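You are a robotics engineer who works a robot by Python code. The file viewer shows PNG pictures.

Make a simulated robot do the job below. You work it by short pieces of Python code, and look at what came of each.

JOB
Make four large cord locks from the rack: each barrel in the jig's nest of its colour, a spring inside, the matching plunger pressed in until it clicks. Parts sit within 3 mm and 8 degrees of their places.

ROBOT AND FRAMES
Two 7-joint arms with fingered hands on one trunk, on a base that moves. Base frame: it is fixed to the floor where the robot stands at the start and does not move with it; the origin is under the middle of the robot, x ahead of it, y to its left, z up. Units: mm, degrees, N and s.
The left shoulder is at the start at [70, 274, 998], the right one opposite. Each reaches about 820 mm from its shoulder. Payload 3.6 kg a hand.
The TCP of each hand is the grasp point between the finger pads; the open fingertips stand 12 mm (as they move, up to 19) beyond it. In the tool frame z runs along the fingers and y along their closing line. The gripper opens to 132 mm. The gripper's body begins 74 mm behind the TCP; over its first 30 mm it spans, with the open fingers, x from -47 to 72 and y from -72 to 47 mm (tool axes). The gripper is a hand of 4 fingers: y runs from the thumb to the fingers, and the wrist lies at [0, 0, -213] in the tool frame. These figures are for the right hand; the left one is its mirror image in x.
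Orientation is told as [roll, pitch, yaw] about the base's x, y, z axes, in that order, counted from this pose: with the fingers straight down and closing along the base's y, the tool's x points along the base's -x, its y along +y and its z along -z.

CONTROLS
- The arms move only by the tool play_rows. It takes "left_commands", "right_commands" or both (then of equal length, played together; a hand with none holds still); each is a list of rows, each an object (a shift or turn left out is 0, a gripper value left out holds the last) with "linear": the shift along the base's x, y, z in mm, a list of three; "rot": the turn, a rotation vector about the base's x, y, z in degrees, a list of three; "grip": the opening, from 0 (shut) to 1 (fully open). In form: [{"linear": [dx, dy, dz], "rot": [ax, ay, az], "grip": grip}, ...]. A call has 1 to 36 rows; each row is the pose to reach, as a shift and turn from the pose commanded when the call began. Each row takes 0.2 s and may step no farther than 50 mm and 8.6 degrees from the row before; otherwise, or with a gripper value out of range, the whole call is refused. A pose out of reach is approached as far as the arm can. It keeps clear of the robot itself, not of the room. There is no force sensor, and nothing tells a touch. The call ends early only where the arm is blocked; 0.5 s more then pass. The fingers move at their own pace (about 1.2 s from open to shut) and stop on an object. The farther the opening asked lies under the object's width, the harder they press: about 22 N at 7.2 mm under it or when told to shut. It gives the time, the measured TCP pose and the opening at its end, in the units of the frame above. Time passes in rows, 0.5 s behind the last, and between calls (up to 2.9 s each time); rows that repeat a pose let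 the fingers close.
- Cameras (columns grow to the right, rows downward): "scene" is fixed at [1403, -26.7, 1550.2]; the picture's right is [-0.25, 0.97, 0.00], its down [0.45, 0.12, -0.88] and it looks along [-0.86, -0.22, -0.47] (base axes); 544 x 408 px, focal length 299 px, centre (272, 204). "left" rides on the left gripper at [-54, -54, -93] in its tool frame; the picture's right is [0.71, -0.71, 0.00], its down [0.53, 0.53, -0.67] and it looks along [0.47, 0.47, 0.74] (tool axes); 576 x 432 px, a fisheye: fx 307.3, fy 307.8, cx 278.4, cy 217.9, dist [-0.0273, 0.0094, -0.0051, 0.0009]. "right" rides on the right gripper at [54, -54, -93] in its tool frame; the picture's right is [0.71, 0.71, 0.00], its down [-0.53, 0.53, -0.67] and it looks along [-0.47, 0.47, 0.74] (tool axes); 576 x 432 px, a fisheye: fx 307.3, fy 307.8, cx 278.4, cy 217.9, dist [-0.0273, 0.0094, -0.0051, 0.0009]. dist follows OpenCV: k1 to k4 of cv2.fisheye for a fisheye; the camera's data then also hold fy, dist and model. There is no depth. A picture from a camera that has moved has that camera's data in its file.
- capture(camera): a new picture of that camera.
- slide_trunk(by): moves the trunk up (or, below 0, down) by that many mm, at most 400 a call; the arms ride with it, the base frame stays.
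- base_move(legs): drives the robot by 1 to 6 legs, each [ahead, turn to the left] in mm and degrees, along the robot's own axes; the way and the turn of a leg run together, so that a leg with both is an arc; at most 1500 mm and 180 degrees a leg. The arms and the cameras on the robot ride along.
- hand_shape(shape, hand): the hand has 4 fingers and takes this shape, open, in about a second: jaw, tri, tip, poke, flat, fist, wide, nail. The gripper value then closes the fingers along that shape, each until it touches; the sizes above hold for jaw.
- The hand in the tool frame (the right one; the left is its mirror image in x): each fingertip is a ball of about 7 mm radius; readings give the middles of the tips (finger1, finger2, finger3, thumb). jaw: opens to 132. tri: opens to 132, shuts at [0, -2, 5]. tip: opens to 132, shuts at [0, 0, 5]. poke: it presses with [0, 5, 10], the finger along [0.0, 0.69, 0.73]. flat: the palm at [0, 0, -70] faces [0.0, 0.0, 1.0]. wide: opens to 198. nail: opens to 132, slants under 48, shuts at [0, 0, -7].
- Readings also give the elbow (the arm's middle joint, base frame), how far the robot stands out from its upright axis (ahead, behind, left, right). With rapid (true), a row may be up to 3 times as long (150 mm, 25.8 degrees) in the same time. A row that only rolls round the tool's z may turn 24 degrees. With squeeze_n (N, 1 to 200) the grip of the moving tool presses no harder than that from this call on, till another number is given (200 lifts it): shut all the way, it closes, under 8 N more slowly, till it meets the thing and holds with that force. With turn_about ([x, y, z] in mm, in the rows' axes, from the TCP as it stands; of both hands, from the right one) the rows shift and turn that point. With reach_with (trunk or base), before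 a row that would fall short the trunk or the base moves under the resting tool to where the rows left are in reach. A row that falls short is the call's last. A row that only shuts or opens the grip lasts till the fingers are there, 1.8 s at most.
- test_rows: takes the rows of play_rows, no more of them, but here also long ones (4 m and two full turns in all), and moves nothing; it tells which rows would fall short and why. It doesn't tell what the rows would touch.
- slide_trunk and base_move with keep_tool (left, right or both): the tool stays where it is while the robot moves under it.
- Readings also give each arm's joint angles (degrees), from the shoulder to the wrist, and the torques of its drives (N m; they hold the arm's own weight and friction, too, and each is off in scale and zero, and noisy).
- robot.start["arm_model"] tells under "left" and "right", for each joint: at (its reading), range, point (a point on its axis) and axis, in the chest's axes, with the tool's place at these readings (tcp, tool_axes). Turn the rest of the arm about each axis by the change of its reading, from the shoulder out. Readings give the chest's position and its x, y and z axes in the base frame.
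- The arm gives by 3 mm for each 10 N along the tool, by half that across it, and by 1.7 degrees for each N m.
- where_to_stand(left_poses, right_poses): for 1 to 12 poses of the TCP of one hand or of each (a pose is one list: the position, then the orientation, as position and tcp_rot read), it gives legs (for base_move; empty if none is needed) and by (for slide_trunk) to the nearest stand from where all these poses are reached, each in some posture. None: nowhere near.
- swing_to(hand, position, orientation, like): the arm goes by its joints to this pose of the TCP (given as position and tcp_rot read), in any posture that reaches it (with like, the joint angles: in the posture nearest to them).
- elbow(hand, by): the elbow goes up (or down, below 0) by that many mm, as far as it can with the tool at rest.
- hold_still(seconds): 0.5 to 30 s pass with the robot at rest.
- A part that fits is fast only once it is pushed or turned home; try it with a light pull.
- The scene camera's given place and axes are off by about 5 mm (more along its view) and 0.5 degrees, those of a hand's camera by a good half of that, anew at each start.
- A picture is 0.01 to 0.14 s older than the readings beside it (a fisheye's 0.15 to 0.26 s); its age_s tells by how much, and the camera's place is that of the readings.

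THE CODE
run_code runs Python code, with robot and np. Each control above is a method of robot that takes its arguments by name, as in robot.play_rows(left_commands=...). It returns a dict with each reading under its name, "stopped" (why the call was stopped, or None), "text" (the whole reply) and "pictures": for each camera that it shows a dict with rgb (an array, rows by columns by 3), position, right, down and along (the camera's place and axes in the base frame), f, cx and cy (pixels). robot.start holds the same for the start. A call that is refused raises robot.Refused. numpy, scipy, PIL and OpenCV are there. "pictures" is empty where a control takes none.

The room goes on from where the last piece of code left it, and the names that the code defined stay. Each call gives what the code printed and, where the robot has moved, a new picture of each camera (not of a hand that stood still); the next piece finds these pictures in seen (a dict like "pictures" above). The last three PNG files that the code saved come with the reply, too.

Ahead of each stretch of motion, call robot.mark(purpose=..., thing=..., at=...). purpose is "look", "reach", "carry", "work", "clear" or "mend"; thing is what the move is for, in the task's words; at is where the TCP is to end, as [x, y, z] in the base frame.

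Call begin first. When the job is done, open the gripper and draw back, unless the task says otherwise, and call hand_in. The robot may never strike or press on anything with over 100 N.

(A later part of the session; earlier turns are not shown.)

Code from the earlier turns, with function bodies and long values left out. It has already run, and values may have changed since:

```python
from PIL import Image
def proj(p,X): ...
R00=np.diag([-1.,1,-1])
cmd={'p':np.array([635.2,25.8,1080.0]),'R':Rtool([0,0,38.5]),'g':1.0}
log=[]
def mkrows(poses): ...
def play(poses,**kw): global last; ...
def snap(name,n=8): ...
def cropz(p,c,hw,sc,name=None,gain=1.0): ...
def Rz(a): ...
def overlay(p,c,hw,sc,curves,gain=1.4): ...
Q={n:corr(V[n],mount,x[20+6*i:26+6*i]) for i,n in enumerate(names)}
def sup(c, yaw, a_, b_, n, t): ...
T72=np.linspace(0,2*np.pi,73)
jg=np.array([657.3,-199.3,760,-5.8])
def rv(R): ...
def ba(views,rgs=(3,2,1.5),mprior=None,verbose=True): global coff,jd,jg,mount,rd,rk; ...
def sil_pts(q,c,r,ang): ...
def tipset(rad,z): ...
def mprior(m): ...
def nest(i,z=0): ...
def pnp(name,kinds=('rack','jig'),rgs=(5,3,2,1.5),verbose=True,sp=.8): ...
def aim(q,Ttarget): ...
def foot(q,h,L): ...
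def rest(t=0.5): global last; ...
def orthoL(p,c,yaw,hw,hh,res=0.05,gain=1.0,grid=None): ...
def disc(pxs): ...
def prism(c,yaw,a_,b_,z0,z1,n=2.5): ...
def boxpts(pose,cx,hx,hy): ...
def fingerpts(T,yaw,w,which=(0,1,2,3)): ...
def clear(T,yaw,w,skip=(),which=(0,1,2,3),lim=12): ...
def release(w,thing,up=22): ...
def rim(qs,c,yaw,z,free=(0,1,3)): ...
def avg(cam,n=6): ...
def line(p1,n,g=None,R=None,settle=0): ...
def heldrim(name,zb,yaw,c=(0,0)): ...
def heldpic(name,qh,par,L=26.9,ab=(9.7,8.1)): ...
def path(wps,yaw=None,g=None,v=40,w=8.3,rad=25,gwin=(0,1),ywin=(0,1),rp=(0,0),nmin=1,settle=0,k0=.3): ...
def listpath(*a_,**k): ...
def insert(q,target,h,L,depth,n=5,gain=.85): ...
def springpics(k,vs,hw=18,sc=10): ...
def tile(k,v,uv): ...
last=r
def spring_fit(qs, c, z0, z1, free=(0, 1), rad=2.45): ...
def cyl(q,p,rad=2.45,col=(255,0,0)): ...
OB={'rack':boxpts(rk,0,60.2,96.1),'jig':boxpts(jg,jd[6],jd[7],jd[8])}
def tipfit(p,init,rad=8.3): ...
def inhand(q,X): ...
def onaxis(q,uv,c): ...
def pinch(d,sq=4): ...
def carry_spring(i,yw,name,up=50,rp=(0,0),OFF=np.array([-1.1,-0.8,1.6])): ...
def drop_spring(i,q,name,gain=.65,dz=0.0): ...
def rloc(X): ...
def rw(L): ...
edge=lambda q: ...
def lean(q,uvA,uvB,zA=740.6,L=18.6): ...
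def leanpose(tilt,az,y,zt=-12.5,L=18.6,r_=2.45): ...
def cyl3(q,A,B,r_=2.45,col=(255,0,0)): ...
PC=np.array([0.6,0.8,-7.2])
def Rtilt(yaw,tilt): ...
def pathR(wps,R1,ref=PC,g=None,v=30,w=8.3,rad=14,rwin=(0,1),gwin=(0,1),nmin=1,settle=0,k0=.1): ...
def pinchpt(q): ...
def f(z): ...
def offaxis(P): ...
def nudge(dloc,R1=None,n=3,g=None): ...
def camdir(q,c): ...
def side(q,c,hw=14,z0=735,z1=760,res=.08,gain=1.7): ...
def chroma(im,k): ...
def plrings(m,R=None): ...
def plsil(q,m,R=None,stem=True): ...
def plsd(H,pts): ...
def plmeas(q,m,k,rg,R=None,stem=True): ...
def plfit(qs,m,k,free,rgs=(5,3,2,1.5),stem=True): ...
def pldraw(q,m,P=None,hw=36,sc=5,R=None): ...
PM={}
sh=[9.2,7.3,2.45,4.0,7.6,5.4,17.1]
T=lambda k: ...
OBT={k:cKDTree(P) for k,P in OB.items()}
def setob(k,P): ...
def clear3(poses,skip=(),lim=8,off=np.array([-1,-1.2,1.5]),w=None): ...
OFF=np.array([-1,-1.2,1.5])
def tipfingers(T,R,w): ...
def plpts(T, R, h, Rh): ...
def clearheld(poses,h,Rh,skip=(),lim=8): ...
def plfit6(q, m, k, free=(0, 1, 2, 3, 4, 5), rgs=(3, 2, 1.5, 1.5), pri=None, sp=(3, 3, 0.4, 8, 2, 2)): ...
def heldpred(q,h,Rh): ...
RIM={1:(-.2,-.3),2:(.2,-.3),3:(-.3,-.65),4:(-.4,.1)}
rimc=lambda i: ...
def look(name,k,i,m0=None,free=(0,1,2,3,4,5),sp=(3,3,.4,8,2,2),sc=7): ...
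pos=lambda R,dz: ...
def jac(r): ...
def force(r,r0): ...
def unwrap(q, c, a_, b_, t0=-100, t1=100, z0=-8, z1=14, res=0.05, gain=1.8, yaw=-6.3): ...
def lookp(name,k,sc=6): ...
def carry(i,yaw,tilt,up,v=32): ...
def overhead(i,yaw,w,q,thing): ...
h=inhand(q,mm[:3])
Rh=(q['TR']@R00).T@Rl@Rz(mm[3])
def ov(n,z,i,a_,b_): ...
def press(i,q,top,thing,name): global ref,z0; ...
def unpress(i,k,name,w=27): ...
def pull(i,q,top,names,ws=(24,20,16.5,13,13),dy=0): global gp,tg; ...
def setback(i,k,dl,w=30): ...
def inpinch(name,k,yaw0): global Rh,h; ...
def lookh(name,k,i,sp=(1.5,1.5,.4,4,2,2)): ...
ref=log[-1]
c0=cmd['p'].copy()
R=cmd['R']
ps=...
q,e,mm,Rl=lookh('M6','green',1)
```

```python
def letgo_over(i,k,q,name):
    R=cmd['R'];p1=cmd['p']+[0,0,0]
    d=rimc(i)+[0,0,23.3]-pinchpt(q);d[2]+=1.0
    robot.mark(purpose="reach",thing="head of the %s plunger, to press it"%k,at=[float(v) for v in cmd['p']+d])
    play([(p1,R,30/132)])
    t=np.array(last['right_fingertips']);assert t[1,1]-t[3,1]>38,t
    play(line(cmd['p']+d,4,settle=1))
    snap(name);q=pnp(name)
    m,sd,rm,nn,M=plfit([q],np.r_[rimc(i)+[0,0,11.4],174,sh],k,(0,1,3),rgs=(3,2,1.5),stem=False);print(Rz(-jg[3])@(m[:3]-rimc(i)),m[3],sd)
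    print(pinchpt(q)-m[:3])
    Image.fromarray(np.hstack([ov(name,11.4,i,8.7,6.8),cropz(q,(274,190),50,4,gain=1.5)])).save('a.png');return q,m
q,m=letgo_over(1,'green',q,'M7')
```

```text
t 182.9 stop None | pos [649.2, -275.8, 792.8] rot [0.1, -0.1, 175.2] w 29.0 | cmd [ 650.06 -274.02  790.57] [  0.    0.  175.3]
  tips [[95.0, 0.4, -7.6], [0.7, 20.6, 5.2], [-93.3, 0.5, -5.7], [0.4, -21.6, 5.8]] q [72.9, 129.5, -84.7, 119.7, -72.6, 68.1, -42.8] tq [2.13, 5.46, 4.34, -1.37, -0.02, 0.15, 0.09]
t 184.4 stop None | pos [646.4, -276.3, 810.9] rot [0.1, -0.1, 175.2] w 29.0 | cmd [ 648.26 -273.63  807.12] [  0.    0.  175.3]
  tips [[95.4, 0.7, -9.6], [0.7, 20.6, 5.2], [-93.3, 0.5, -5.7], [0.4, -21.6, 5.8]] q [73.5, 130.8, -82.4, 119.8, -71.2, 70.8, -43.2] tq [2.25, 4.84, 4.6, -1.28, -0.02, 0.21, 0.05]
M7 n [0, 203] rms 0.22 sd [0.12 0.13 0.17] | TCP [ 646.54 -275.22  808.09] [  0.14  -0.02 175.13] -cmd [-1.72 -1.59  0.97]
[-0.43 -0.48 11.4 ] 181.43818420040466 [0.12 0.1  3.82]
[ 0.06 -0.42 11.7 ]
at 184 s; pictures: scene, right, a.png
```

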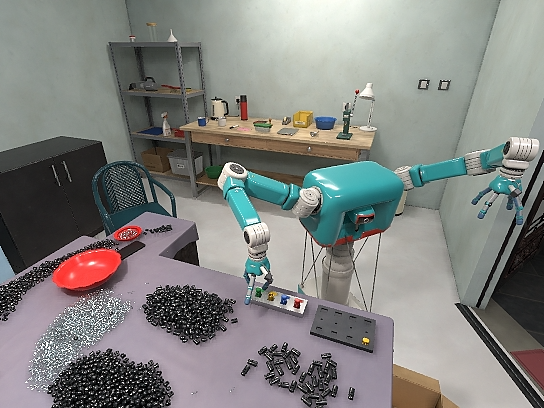

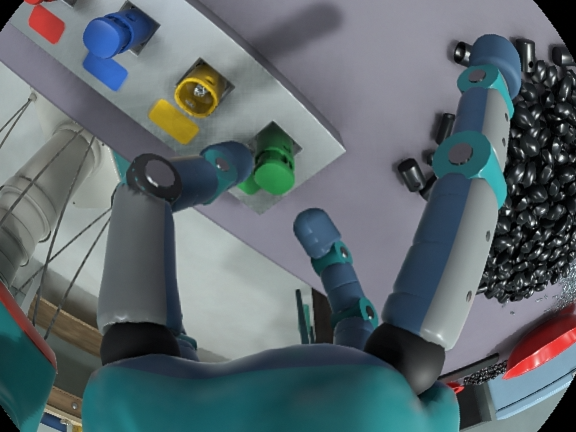

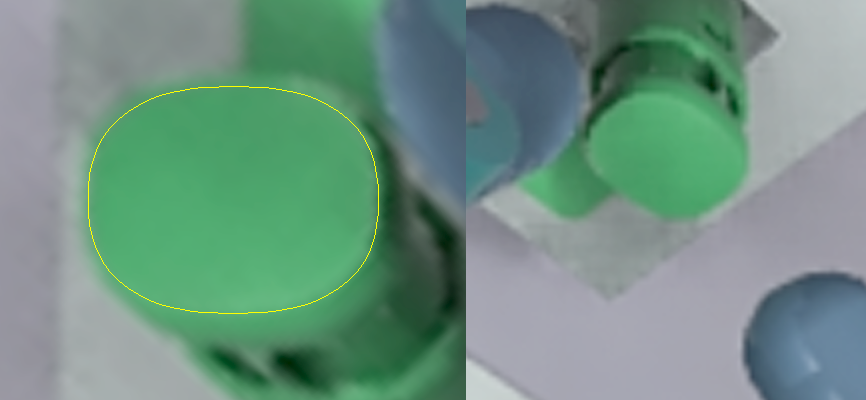

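```python
q=press(1,q,rimc(1)+Rz(jg[3])@[-.1,0,0],'green','M8')
```

```text
travel 21.425028841883364
t 186.3 stop None | pos [647.0, -273.3, 809.3] rot [0.1, -0.1, 175.2] w 0.3 | cmd [ 648.59 -272.78  807.12] [  0.    0.  175.3]
  tips [[88.5, 0.3, -3.0], [0.3, 4.9, 5.2], [-84.3, -0.6, 0.4], [0.8, -2.4, 4.3]] q [73.5, 130.6, -82.2, 119.9, -71.2, 70.9, -43.0] tq [2.2, 5.33, 4.66, -1.13, 0.06, 0.19, 0.0]
t 188.3 stop None | pos [648.1, -273.3, 801.9] rot [0.0, 0.6, 175.2] w 0.3 | cmd [ 648.59 -272.78  785.69] [  0.    0.  175.3]
  tips [[76.7, -0.1, 4.6], [-0.1, 4.2, 4.0], [-84.6, 0.4, 0.6], [0.8, -2.4, 4.3]] q [72.5, 130.2, -83.1, 120.0, -72.1, 68.6, -42.8] tq [-3.56, 0.64, -2.93, 1.43, 0.13, -0.02, -0.02]
M8 n [0, 207] rms 0.23 sd [0.11 0.12 0.16] | TCP [ 647.55 -273.05  801.4 ] [ -0.01   0.73 175.08] -cmd [-1.03 -0.27 15.7 ]
[ 0.68  1.34 16.4 ] F [  0.8    0.69 -28.9 ]
at 188 s; pictures: scene, right, a.png
```

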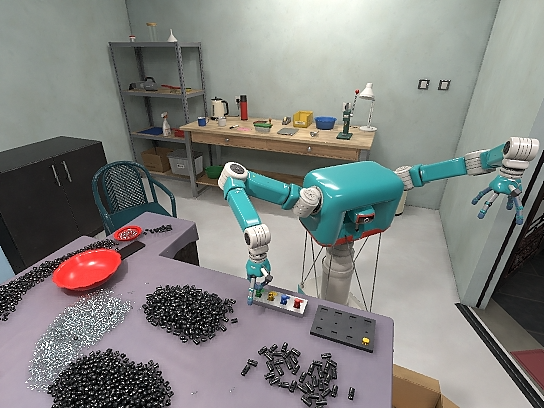

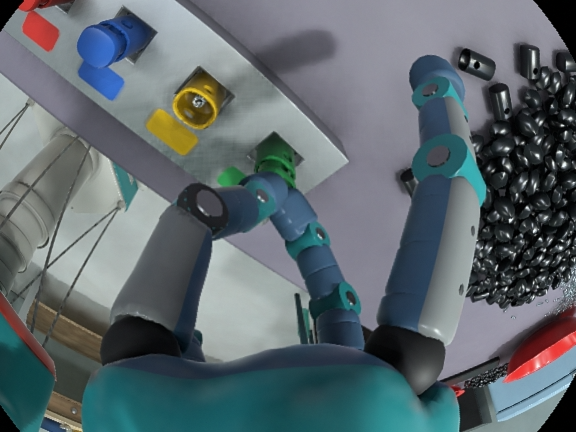

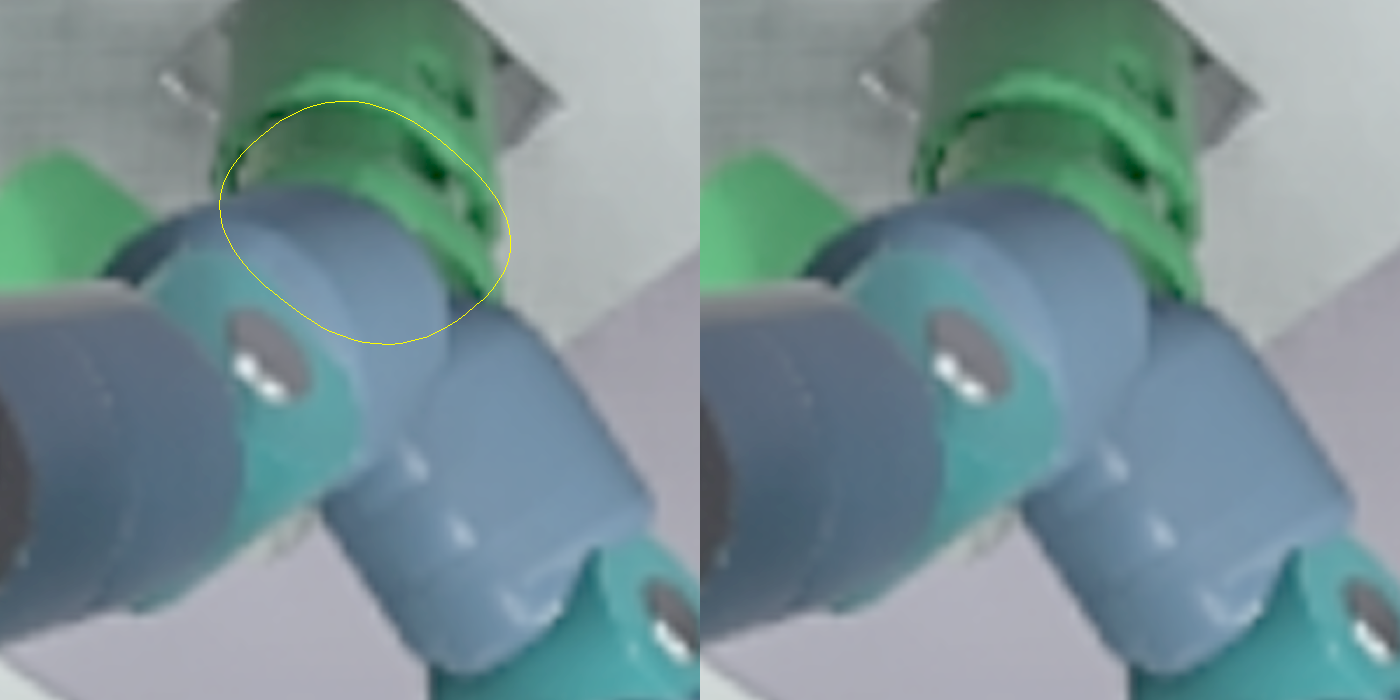

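```python
q,m=unpress(1,'green','M9')
dd=Rz(-jg[3])@(m[:3]-rimc(1));assert np.abs(dd[:2]).max()<2.2,dd
top=rimc(1)+Rz(jg[3])@[np.clip(dd[0],-.7,.7)+.4,np.clip(dd[1],-.7,.7),11.1]
q=pull(1,q,top,['M10','M11'],dy=.2)
```

```text
t 190.2 stop None | pos [645.9, -273.8, 808.9] rot [0.1, -0.1, 175.3] w 25.9 | cmd [ 648.59 -272.78  805.12] [  0.    0.  175.3]
  tips [[92.3, -0.1, -5.1], [0.2, 19.5, 5.4], [-96.3, 0.9, -9.3], [0.3, -19.9, 6.9]] q [72.6, 130.6, -81.9, 119.9, -71.1, 70.3, -43.1] tq [1.87, 4.91, 4.29, -1.34, -0.01, 0.14, 0.01]
M9 n [0, 202] rms 0.22 sd [0.12 0.13 0.17] | TCP [ 647.03 -273.76  806.55] [  0.11  -0.01 175.12] -cmd [-1.56 -0.98  1.43]
[ 0.21  0.19 11.1 ] 173.07973889746117 [0.11 0.08 2.5 ]
t 192.8 stop None | pos [646.3, -274.5, 794.5] rot [0.1, -0.1, 175.3] w 19.9 | cmd [ 649.17 -273.08  791.96] [  0.    0.  175.3]
  tips [[85.9, 0.2, -1.4], [-0.7, 14.0, 4.3], [-83.8, -0.2, 0.6], [0.5, -13.9, 4.6]] q [71.5, 129.8, -83.4, 120.1, -72.2, 67.8, -42.8] tq [2.11, 5.76, 4.36, -1.41, 0.07, 0.17, 0.02]
M10 n [0, 187] rms 0.24 sd [0.1  0.1  0.15] | TCP [ 647.18 -274.2   793.21] [  0.15  -0.04 175.14] -cmd [-1.99 -1.13  1.24]
[-0.41  0.05 -0.18]
t 193.7 stop None | pos [648.2, -274.1, 798.5] rot [0.1, -0.1, 175.3] w 20.1 | cmd [ 649.17 -273.08  796.46] [  0.    0.  175.3]
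  tips [[81.0, -0.3, 2.7], [-0.7, 14.0, 4.3], [-74.7, 0.5, 4.4], [0.5, -13.9, 4.6]] q [71.7, 130.1, -82.9, 119.9, -71.7, 68.5, -43.1] tq [2.37, 5.63, 4.28, -1.96, 0.02, 0.2, 0.0]
M11 n [0, 189] rms 0.24 sd [0.1  0.11 0.16] | TCP [ 647.46 -274.4   796.92] [  0.13  -0.03 175.15] -cmd [-1.71 -1.33  0.46]
[-0.13 -0.15  3.53]
at 194 s; pictures: scene, right, b.png, a.png
```

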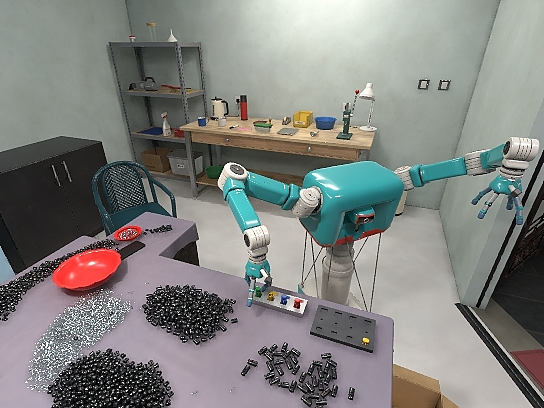

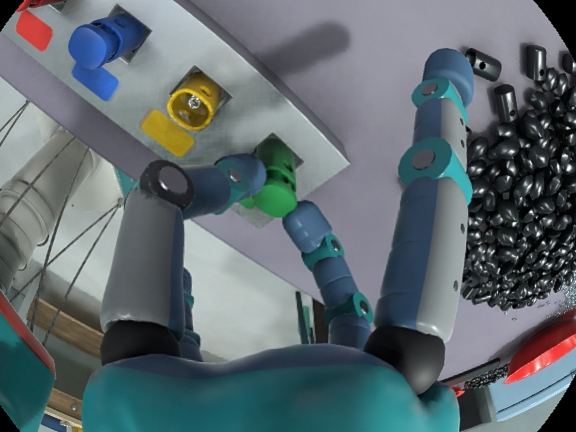

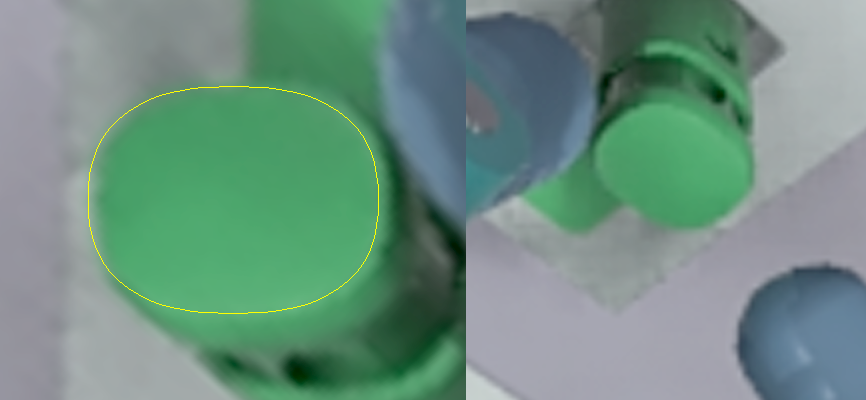

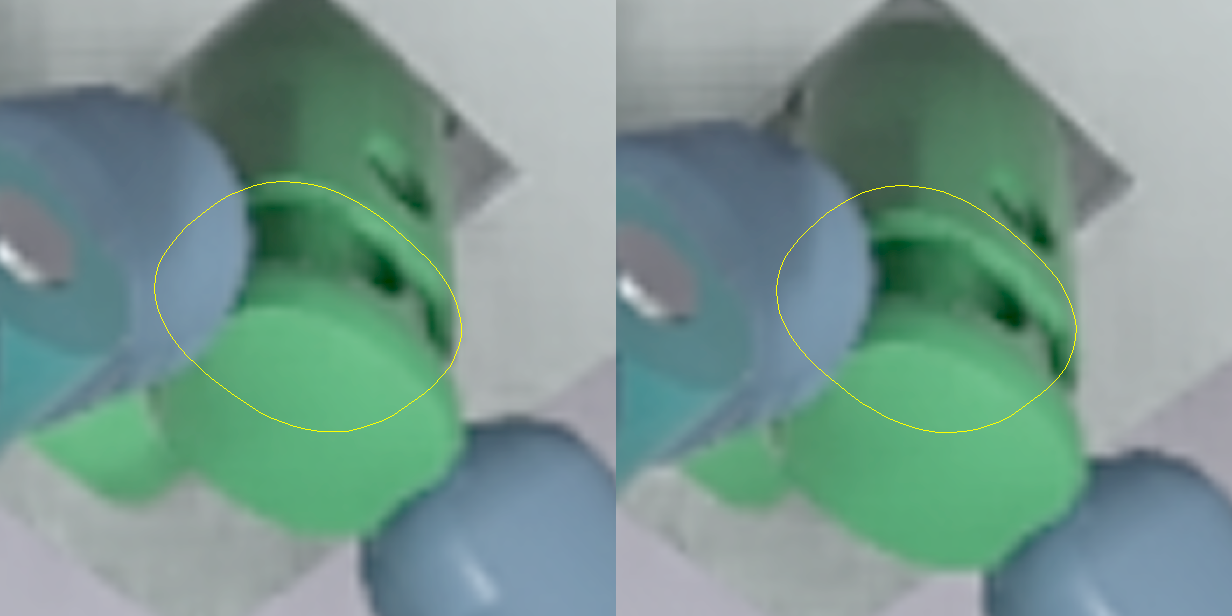

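```python
setback(1,'green',(0,0))
snap('M12');pnp('M12')
Ry=Rtilt(173,0);gr=PM['yellow'][:3]+[0,0,-2.2]
fin=[(gr-OFF-Ry@R00@PC,Ry,25/132)];print(clear3(fin),clear3(fin,w=0,skip=('yellow',)))
hov=gr-OFF+[0,0,17]
P0=cmd['p']+cmd['R']@R00@PC
ps=pathR([P0+[2,2,26],hov+[-6,-24,26],hov],Ry,g=25.5/132,gwin=(.4,1),v=45,rwin=(0.16,.92),settle=1,rad=18)
print(len(ps),clear3(ps))
assert min(v[0] for k,v in clear3(ps[1:],skip=('pg',),lim=30).items())>3
tr=robot.test_rows(right_commands=mkrows(ps+fin))['text'];print(tr);assert 'every row is in reach' in tr
robot.mark(purpose="reach",thing="yellow plunger",at=[float(v) for v in fin[0][0]])
play(ps);cmd['yaw']=173
q,m,gp=lookp('N1','yellow')
Image.fromarray(np.hstack([ov('M12',11.1,1,8.7,6.8),cropz(Q['M12'],(274,190),50,4,gain=1.5)])).save('b.png')
```

```text
t 194.9 stop None | pos [646.4, -274.3, 792.6] rot [0.1, -0.1, 175.3] w 20.1 | cmd [ 649.17 -273.08  790.96] [  0.    0.  175.3]
  tips [[81.0, -0.3, 2.7], [-0.7, 14.0, 4.3], [-74.7, 0.5, 4.4], [0.5, -13.9, 4.6]] q [71.2, 129.7, -83.4, 120.1, -72.2, 67.5, -42.8] tq [1.89, 5.84, 4.28, -0.82, 0.0, 0.09, 0.1]
t 196.2 stop None | pos [646.3, -274.4, 792.2] rot [0.2, -0.1, 175.3] w 29.3 | cmd [ 649.17 -273.08  790.96] [  0.    0.  175.3]
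  tips [[92.1, -0.7, -5.1], [-0.1, 20.9, 4.7], [-88.7, 0.1, -2.7], [0.2, -20.9, 4.4]] q [71.2, 129.7, -83.5, 120.1, -72.3, 67.4, -42.7] tq [2.5, 5.11, 4.33, -1.57, 0.0, 0.2, -0.02]
M12 n [0, 188] rms 0.25 sd [0.09 0.1  0.15] | TCP [ 647.19 -274.13  791.68] [  0.19  -0.04 175.14] -cmd [-1.98 -1.05  0.72]
{('rack', 'f2'): (2.9, 0), ('yellow', 'f2'): (2.0, 0), ('rack', 'th'): (2.8, 0), ('yellow', 'th'): (3.6, 0)} {('rack', 'f2'): (2.8, 0), ('rack', 'th'): (2.8, 0), ('rack', 'f3'): (7.8, 0)}
17 {('pg', 'f2'): (6.0, 0)}
every row is in reach
right fingertips at the last pose, as now bent (base frame): [[837.0, 86.0, 776.0], [743.0, 76.0, 764.0], [658.0, 108.0, 772.0], [749.0, 118.0, 764.0]]
t 199.7 stop None | pos [746.2, 97.0, 787.1] rot [0.0, -0.1, 173.2] w 25.4 | cmd [747.65  97.93 784.71] [  0.   0. 173.]
  tips [[96.2, 0.4, -8.9], [-0.3, 19.1, 5.0], [-96.2, -0.1, -8.6], [0.3, -19.3, 5.1]] q [88.4, 61.7, -73.6, 75.5, -84.6, 88.5, -12.1] tq [14.35, 5.81, 5.04, 0.08, 0.0, 0.15, 0.01]
N1 n [280, 4] rms 0.32 sd [0.1  0.12 0.21] | TCP [746.82  97.76 786.57] [  0.03  -0.11 173.14] -cmd [-0.83 -0.16  1.85]
[745.85  95.66 764.21  -1.2 ] [0.06 0.08 1.35] 0.4195902437127082 [60]
pinch-target [ 0.27  1.38 17.36] in hand [  0.67   2.19 -24.56]
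at 200 s; pictures: scene, right, a.png, b.png
```

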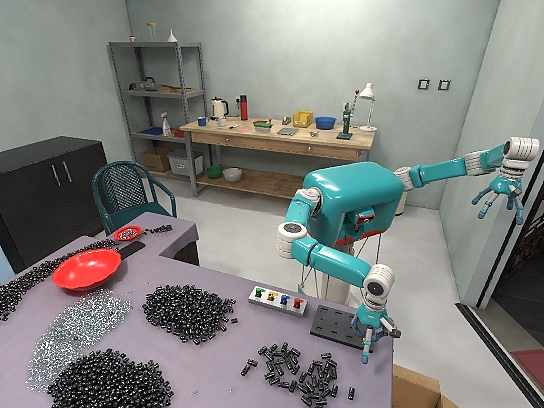

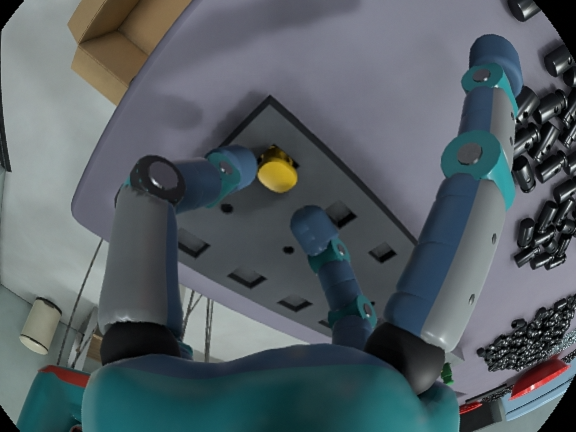

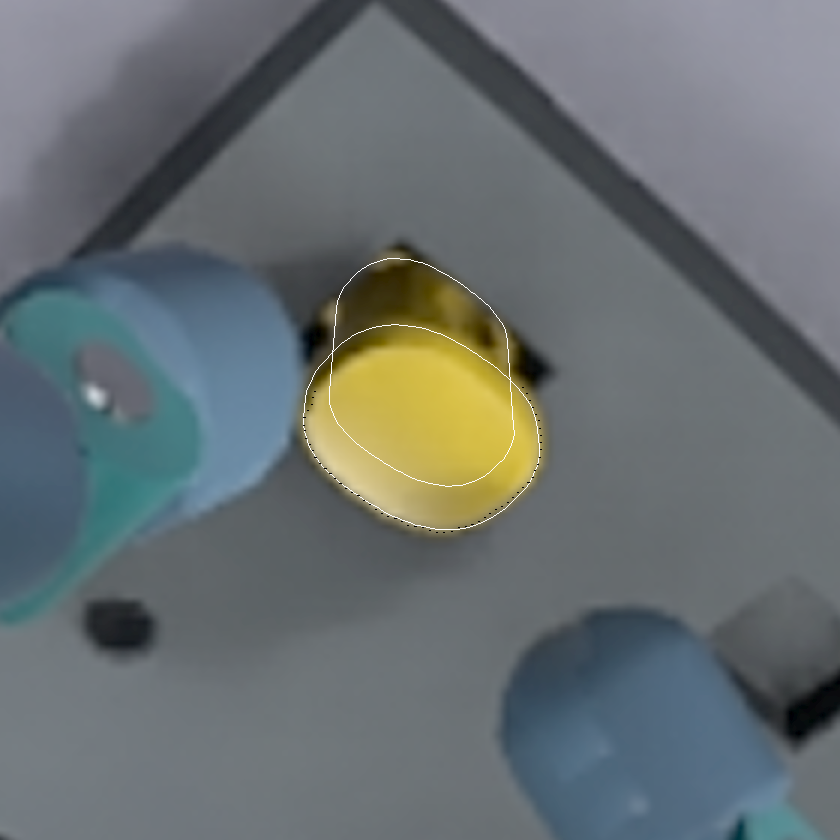

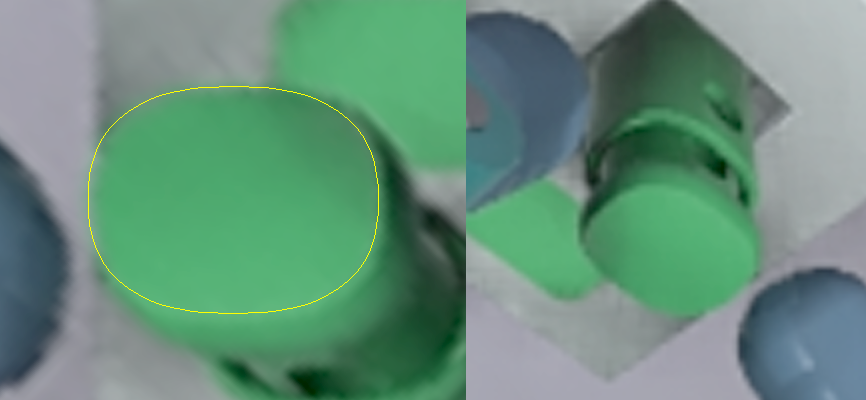

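```python
gp=PM['yellow'][:3]+[0,-.1,-2.2]
Pc=cmd['p']+cmd['R']@R00@PC+(gp-pinchpt(q))+[0.4,0.45,-0.7]
play(pathR([Pc],Rtilt(173,0),nmin=4,settle=1,k0=0))
q,m,gp=lookp('N2','yellow')
```

```text
t 200.8 stop None | pos [746.1, 96.9, 769.0] rot [0.0, -0.1, 173.2] w 25.4 | cmd [747.89  97.24 766.66] [  0.   0. 173.]
  tips [[96.2, 0.4, -8.9], [-0.3, 19.1, 5.0], [-96.2, -0.1, -8.6], [0.3, -19.3, 5.1]] q [86.7, 61.1, -74.0, 75.3, -85.4, 86.7, -12.1] tq [14.22, 5.87, 4.69, -0.39, -0.01, 0.14, -0.02]
N2 n [236, 0] rms 0.38 sd [0.1  0.14 0.22] | TCP [746.84  98.08 769.39] [  0.03  -0.19 173.12] -cmd [-1.04  0.84  2.73]
[745.98  95.68 764.21  -0.42] [0.05 0.07 1.4 ] 0.42331693984584845 [64]
pinch-target [0.15 1.67 0.17] in hand [ 0.55  2.48 -7.37]
at 201 s; pictures: scene, right, a.png
```

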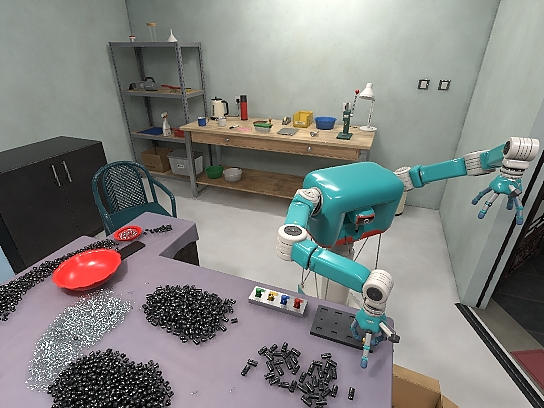

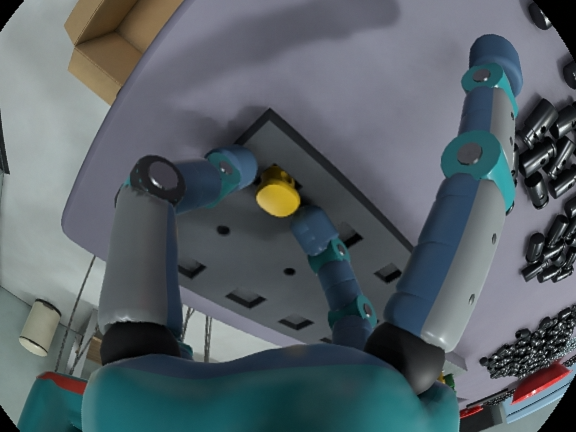

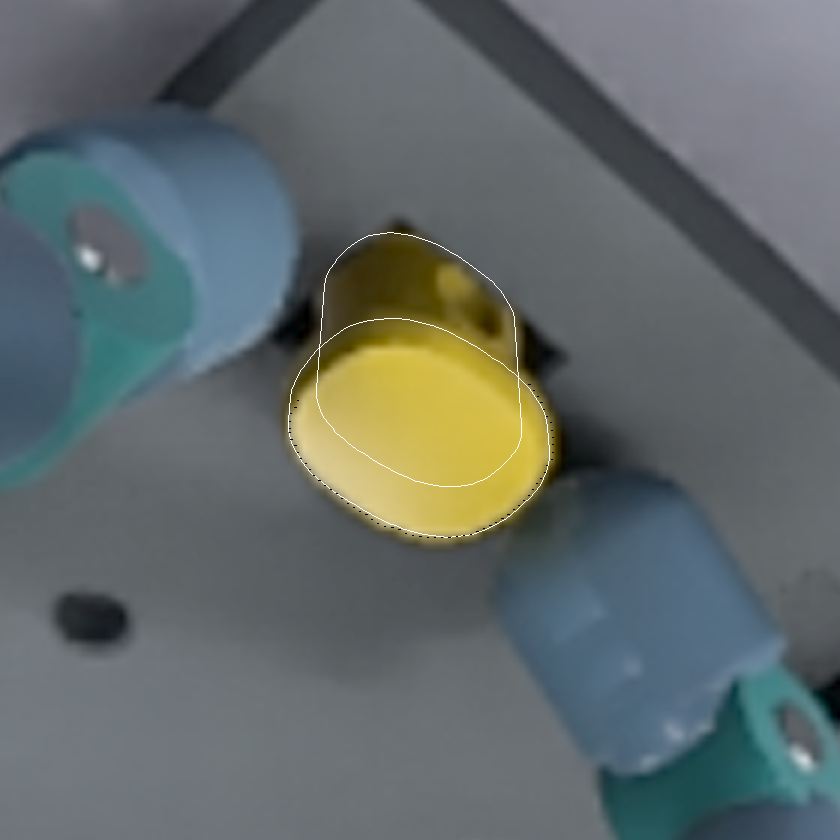

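```python
p1=cmd['p']+[-0.1,-1.3,-0.5];R=cmd['R']
robot.mark(purpose="carry",thing="yellow plunger into the yellow barrel",at=[float(v) for v in nest(2,32)])
ps=[(p1,R,w/132) for w in (25.5,22,18.5,15,13,13)]+[(p1+[0,0,z],R,13/132) for z in (1,4,10,18,23,24,24)]
play(ps,squeeze_n=5)
q,e=inpinch('N3','yellow',173)
```

```text
t 203.8 stop None | pos [746.4, 95.0, 791.4] rot [0.0, -0.1, 173.2] w 17.8 | cmd [747.79  95.94 790.16] [  0.   0. 173.]
  tips [[79.5, 0.0, 2.2], [0.2, 14.7, 4.2], [-79.1, 0.2, 2.1], [-0.6, -14.9, 5.1]] q [88.6, 62.1, -73.2, 75.7, -84.4, 89.1, -12.1] tq [14.5, 5.61, 5.13, -0.14, 0.04, 0.24, 0.03]
N3 n [272, 0] rms 0.32 sd [0.1  0.11 0.22] | TCP [746.72  95.9  790.98] [  0.    -0.1  173.16] -cmd [-1.06 -0.04  0.82]
[746.02  95.18 786.28 173.  ] [745.74  95.38 787.28 178.04  -1.27  -0.38] [0.42 0.36 0.48 1.58 1.18 0.97] 92
[ 0.91  0.63 -3.69] [1.24 0.58 4.88]
at 204 s; pictures: scene, right, a.png
```

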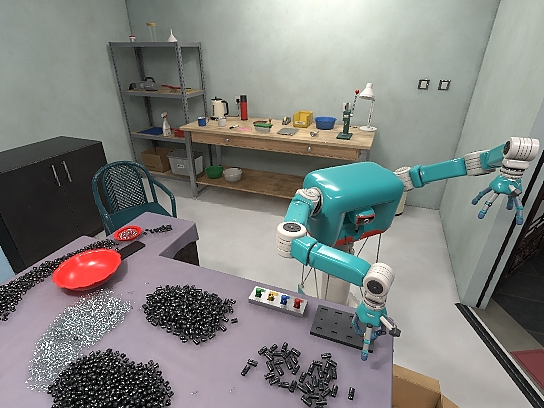

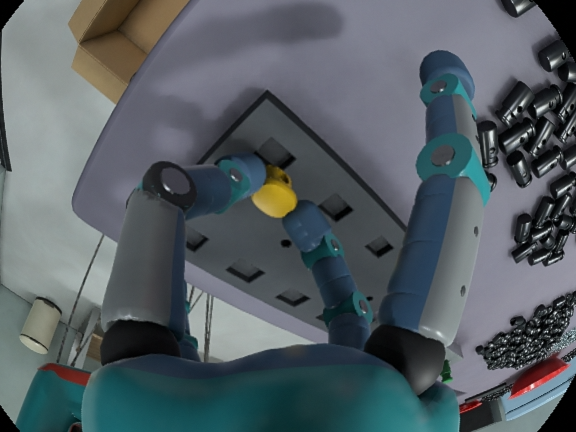

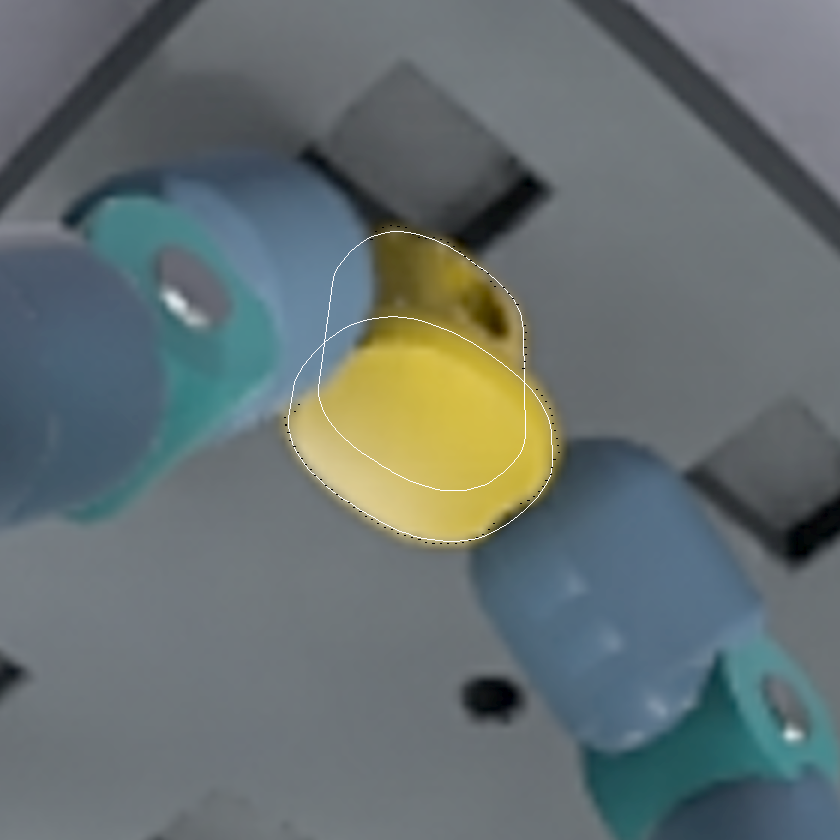

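```python
OB.pop('yellow');OBT.pop('yellow')
OFF0=OFF.copy();OFF=np.array([-1.9,-1.1,1.2])
ps=carry(2,171.3,0,19,v=42)
c_=clearheld(ps,h,Rh,lim=30);assert min(c_[k][0] for k in ('pr','pb','pg') if k in c_)>5,c_
play(ps);cmd['yaw']=171.3
q,e,mm,Rl=lookh('N4','yellow',2)
```

```text
16 {} {'n2': (3.7, 15)}
t 207.1 stop None | pos [652.8, -226.8, 803.2] rot [-0.1, -0.1, 171.6] w 17.8 | cmd [ 654.85 -225.81  801.39] [  0.    0.  171.3]
  tips [[78.9, -0.5, 2.1], [0.2, 14.7, 4.2], [-79.1, 0.2, 2.1], [-0.6, -14.9, 5.1]] q [74.0, 123.7, -79.0, 120.8, -73.1, 72.0, -30.5] tq [3.43, 6.02, 4.67, -1.19, 0.0, 0.17, 0.06]
N4 n [5, 183] rms 0.26 sd [0.1  0.12 0.13] | TCP [ 654.13 -226.06  802.7 ] [ -0.03  -0.07 171.58] -cmd [-0.72 -0.25  1.31]
pred foot-rim [1.23 0.61 4.12] top [ 1.08  0.97 21.22] 176.45856488026322 [-1.25 -0.39]
fit [ 653.41 -226.57  799.04  177.66   -1.89    0.18] [0.3  0.28 0.38 1.84 1.34 1.46] 56
foot-rim [1.36 0.41 4.15] top-rim [ 1.36  0.97 21.25]
at 207 s; pictures: scene, right, a.png
```

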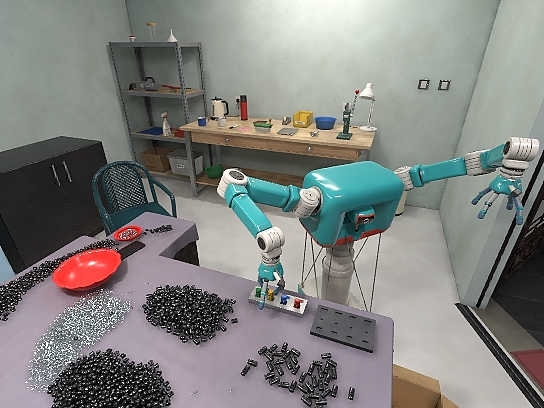

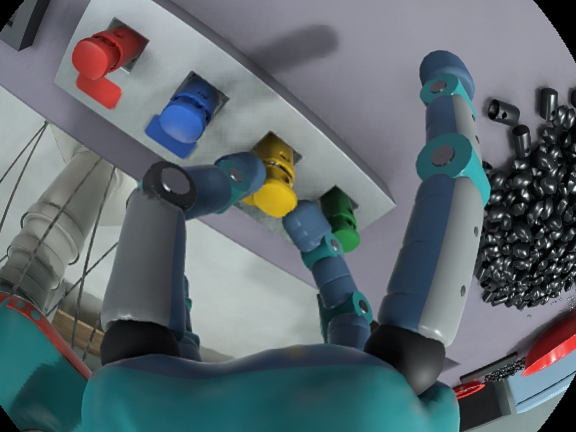

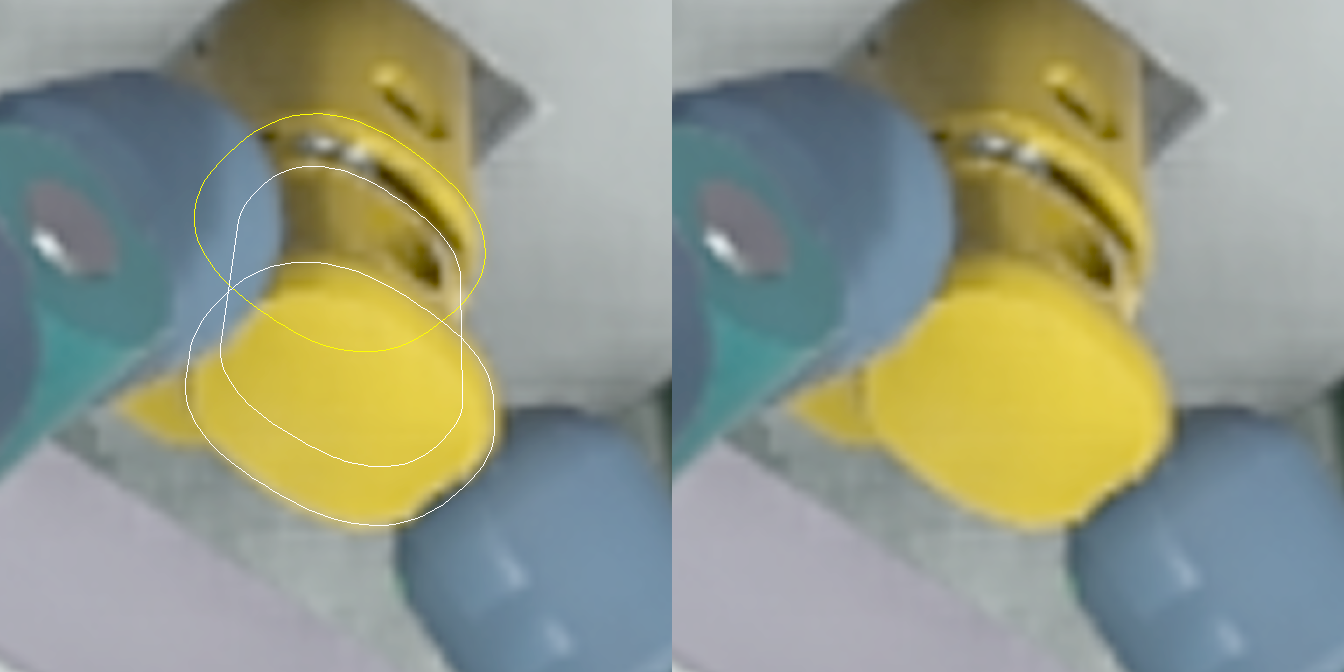

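```python
RIM[2]=(-.1,-.1)
Pc=cmd['p']+cmd['R']@R00@PC+Rz(jg[3])@[-1.0,0.0,-2.6]
play(pathR([Pc],Rtilt(169.8,0),nmin=2,settle=1,k0=0));cmd['yaw']=169.8
q,e,mm,Rl=lookh('N5','yellow',2)
```

```text
t 207.8 stop None | pos [652.5, -225.8, 801.0] rot [-0.1, -0.2, 169.8] w 17.8 | cmd [ 653.87 -225.72  798.79] [  0.    0.  169.8]
  tips [[78.9, -0.5, 2.1], [0.2, 14.7, 4.2], [-79.1, 0.2, 2.1], [-0.6, -14.9, 5.1]] q [73.6, 123.5, -79.1, 121.1, -73.5, 71.5, -28.2] tq [3.13, 5.03, 4.49, -1.12, -0.04, 0.14, 0.04]
N5 n [7, 182] rms 0.28 sd [0.09 0.12 0.13] | TCP [ 653.16 -225.48  800.03] [ -0.07  -0.13 170.33] -cmd [-0.71  0.23  1.24]
pred foot-rim [0.47 0.91 1.45] top [ 0.34  1.26 18.55] 175.21300635103188 [-1.21 -0.3 ]
fit [ 652.58 -226.01  796.39  174.56    0.87    2.24] [0.31 0.27 0.38 2.46 1.71 1.66] 52
foot-rim [0.07 1.42 1.51] top-rim [ 0.77  1.24 18.6 ]
at 208 s; pictures: scene, right, a.png
```

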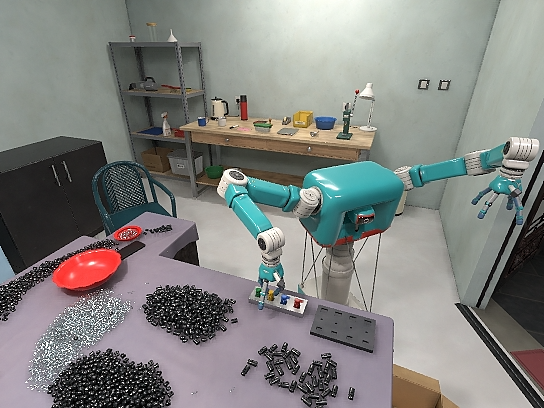

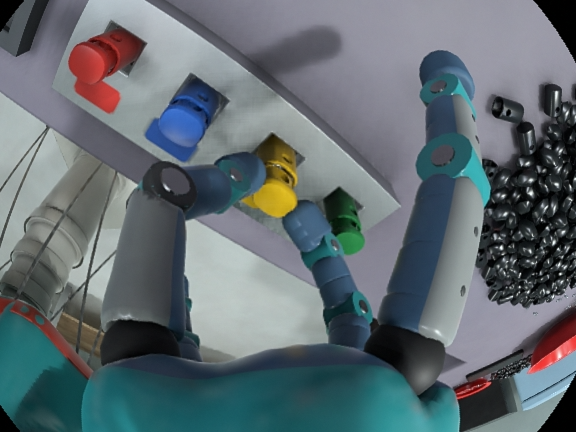

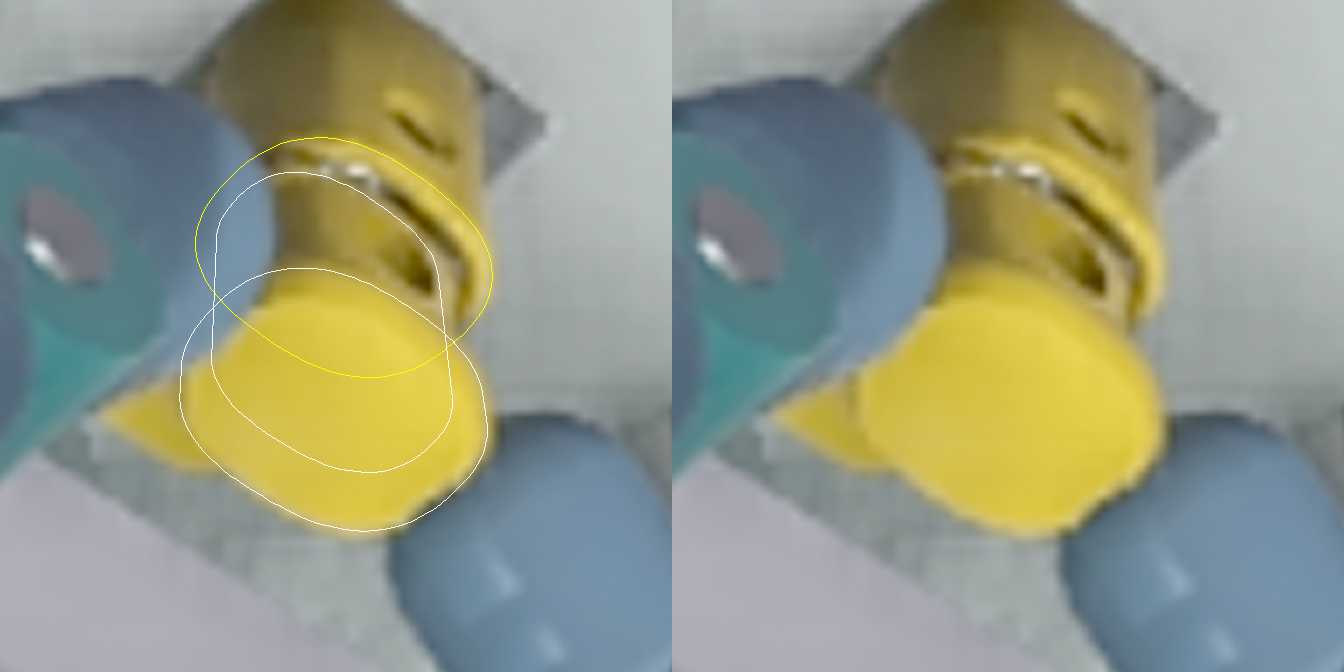

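```python
play(line(cmd['p']+Rz(jg[3])@[-0.35,-0.7,-0.6],1,settle=1))
q,e,mm,Rl=lookh('N6','yellow',2)
```

```text
t 208.3 stop None | pos [652.6, -226.2, 799.9] rot [-0.1, -0.2, 169.9] w 17.8 | cmd [ 653.45 -226.37  798.19] [  0.    0.  169.8]
  tips [[78.9, -0.5, 2.1], [0.2, 14.7, 4.2], [-79.1, 0.2, 2.1], [-0.6, -14.9, 5.1]] q [73.6, 123.7, -79.2, 121.1, -73.4, 71.5, -28.4] tq [3.26, 5.9, 4.36, -1.44, -0.03, 0.17, 0.03]
N6 n [6, 180] rms 0.23 sd [0.09 0.12 0.13] | TCP [ 652.91 -225.87  798.9 ] [  0.04  -0.08 169.76] -cmd [-0.54  0.5   0.71]
pred foot-rim [0.27 0.46 0.32] top [ 0.13  0.85 17.41] 174.6414139993708 [-1.33 -0.32]
fit [ 652.31 -226.41  795.26  173.97    0.8     2.15] [0.31 0.27 0.38 2.41 1.71 1.67] 52
foot-rim [-0.13  0.98  0.38] top-rim [ 0.54  0.82 17.46]
at 208 s; pictures: scene, a.png
```

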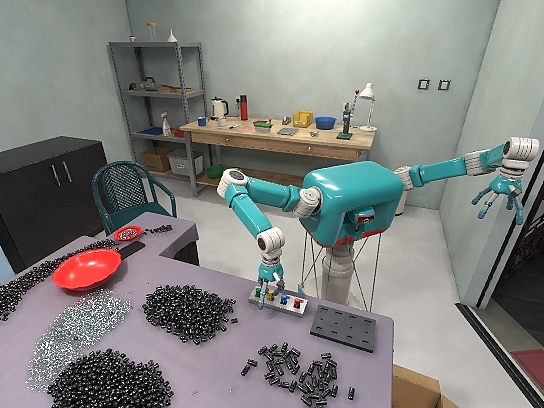

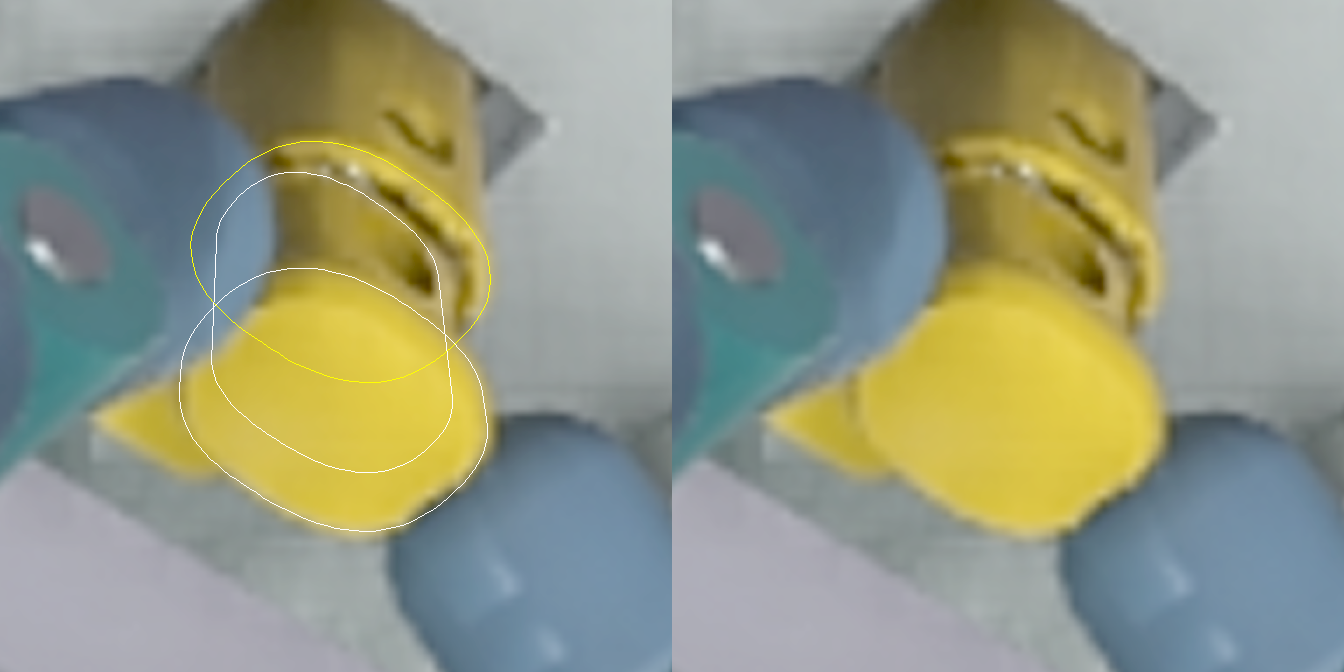

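```python
ref=log[-1];c0=cmd['p'].copy();R=cmd['R']
ps=[(c0+Rz(jg[3])@[x,y,-z],R,None) for x,y,z in [(-.2,-.55,.2),(-.25,-.7,1.4),(-.25,-.8,3.3),(-.25,-.95,5.4),(-.25,-1.1,6.9),(-.25,-1.1,7.4),(-.25,-1.1,7.4)]]
play(ps)
q,e,mm,Rl=lookh('N7','yellow',2);print(force(log[-1],ref))
```

```text
t 209.8 stop None | pos [650.3, -228.6, 794.3] rot [-0.2, -0.2, 169.9] w 18.3 | cmd [ 653.08 -227.44  790.79] [  0.    0.  169.8]
  tips [[78.9, -0.5, 2.1], [0.2, 14.7, 4.2], [-79.1, 0.2, 2.1], [0.3, -13.3, 5.1]] q [72.9, 123.8, -79.9, 121.5, -73.9, 70.0, -28.5] tq [2.42, 5.43, 3.49, -1.08, -0.05, 0.41, -0.01]
N7 n [0, 174] rms 0.28 sd [0.08 0.12 0.12] | TCP [ 651.48 -228.19  792.72] [ -0.06  -0.06 169.77] -cmd [-1.6  -0.75  1.93]
pred foot-rim [-0.89 -1.96 -5.86] top [-1.04 -1.61 11.23] 174.65289889701822 [-1.24 -0.36]
fit [ 650.27 -229.45  789.22  176.48    0.74    2.31] [0.32 0.28 0.38 2.59 1.75 1.72] 49
foot-rim [-1.86 -2.28 -5.66] top-rim [-1.15 -2.43 11.43]
[-0.63 -0.85 -2.73]
at 210 s; pictures: scene, right, a.png
```

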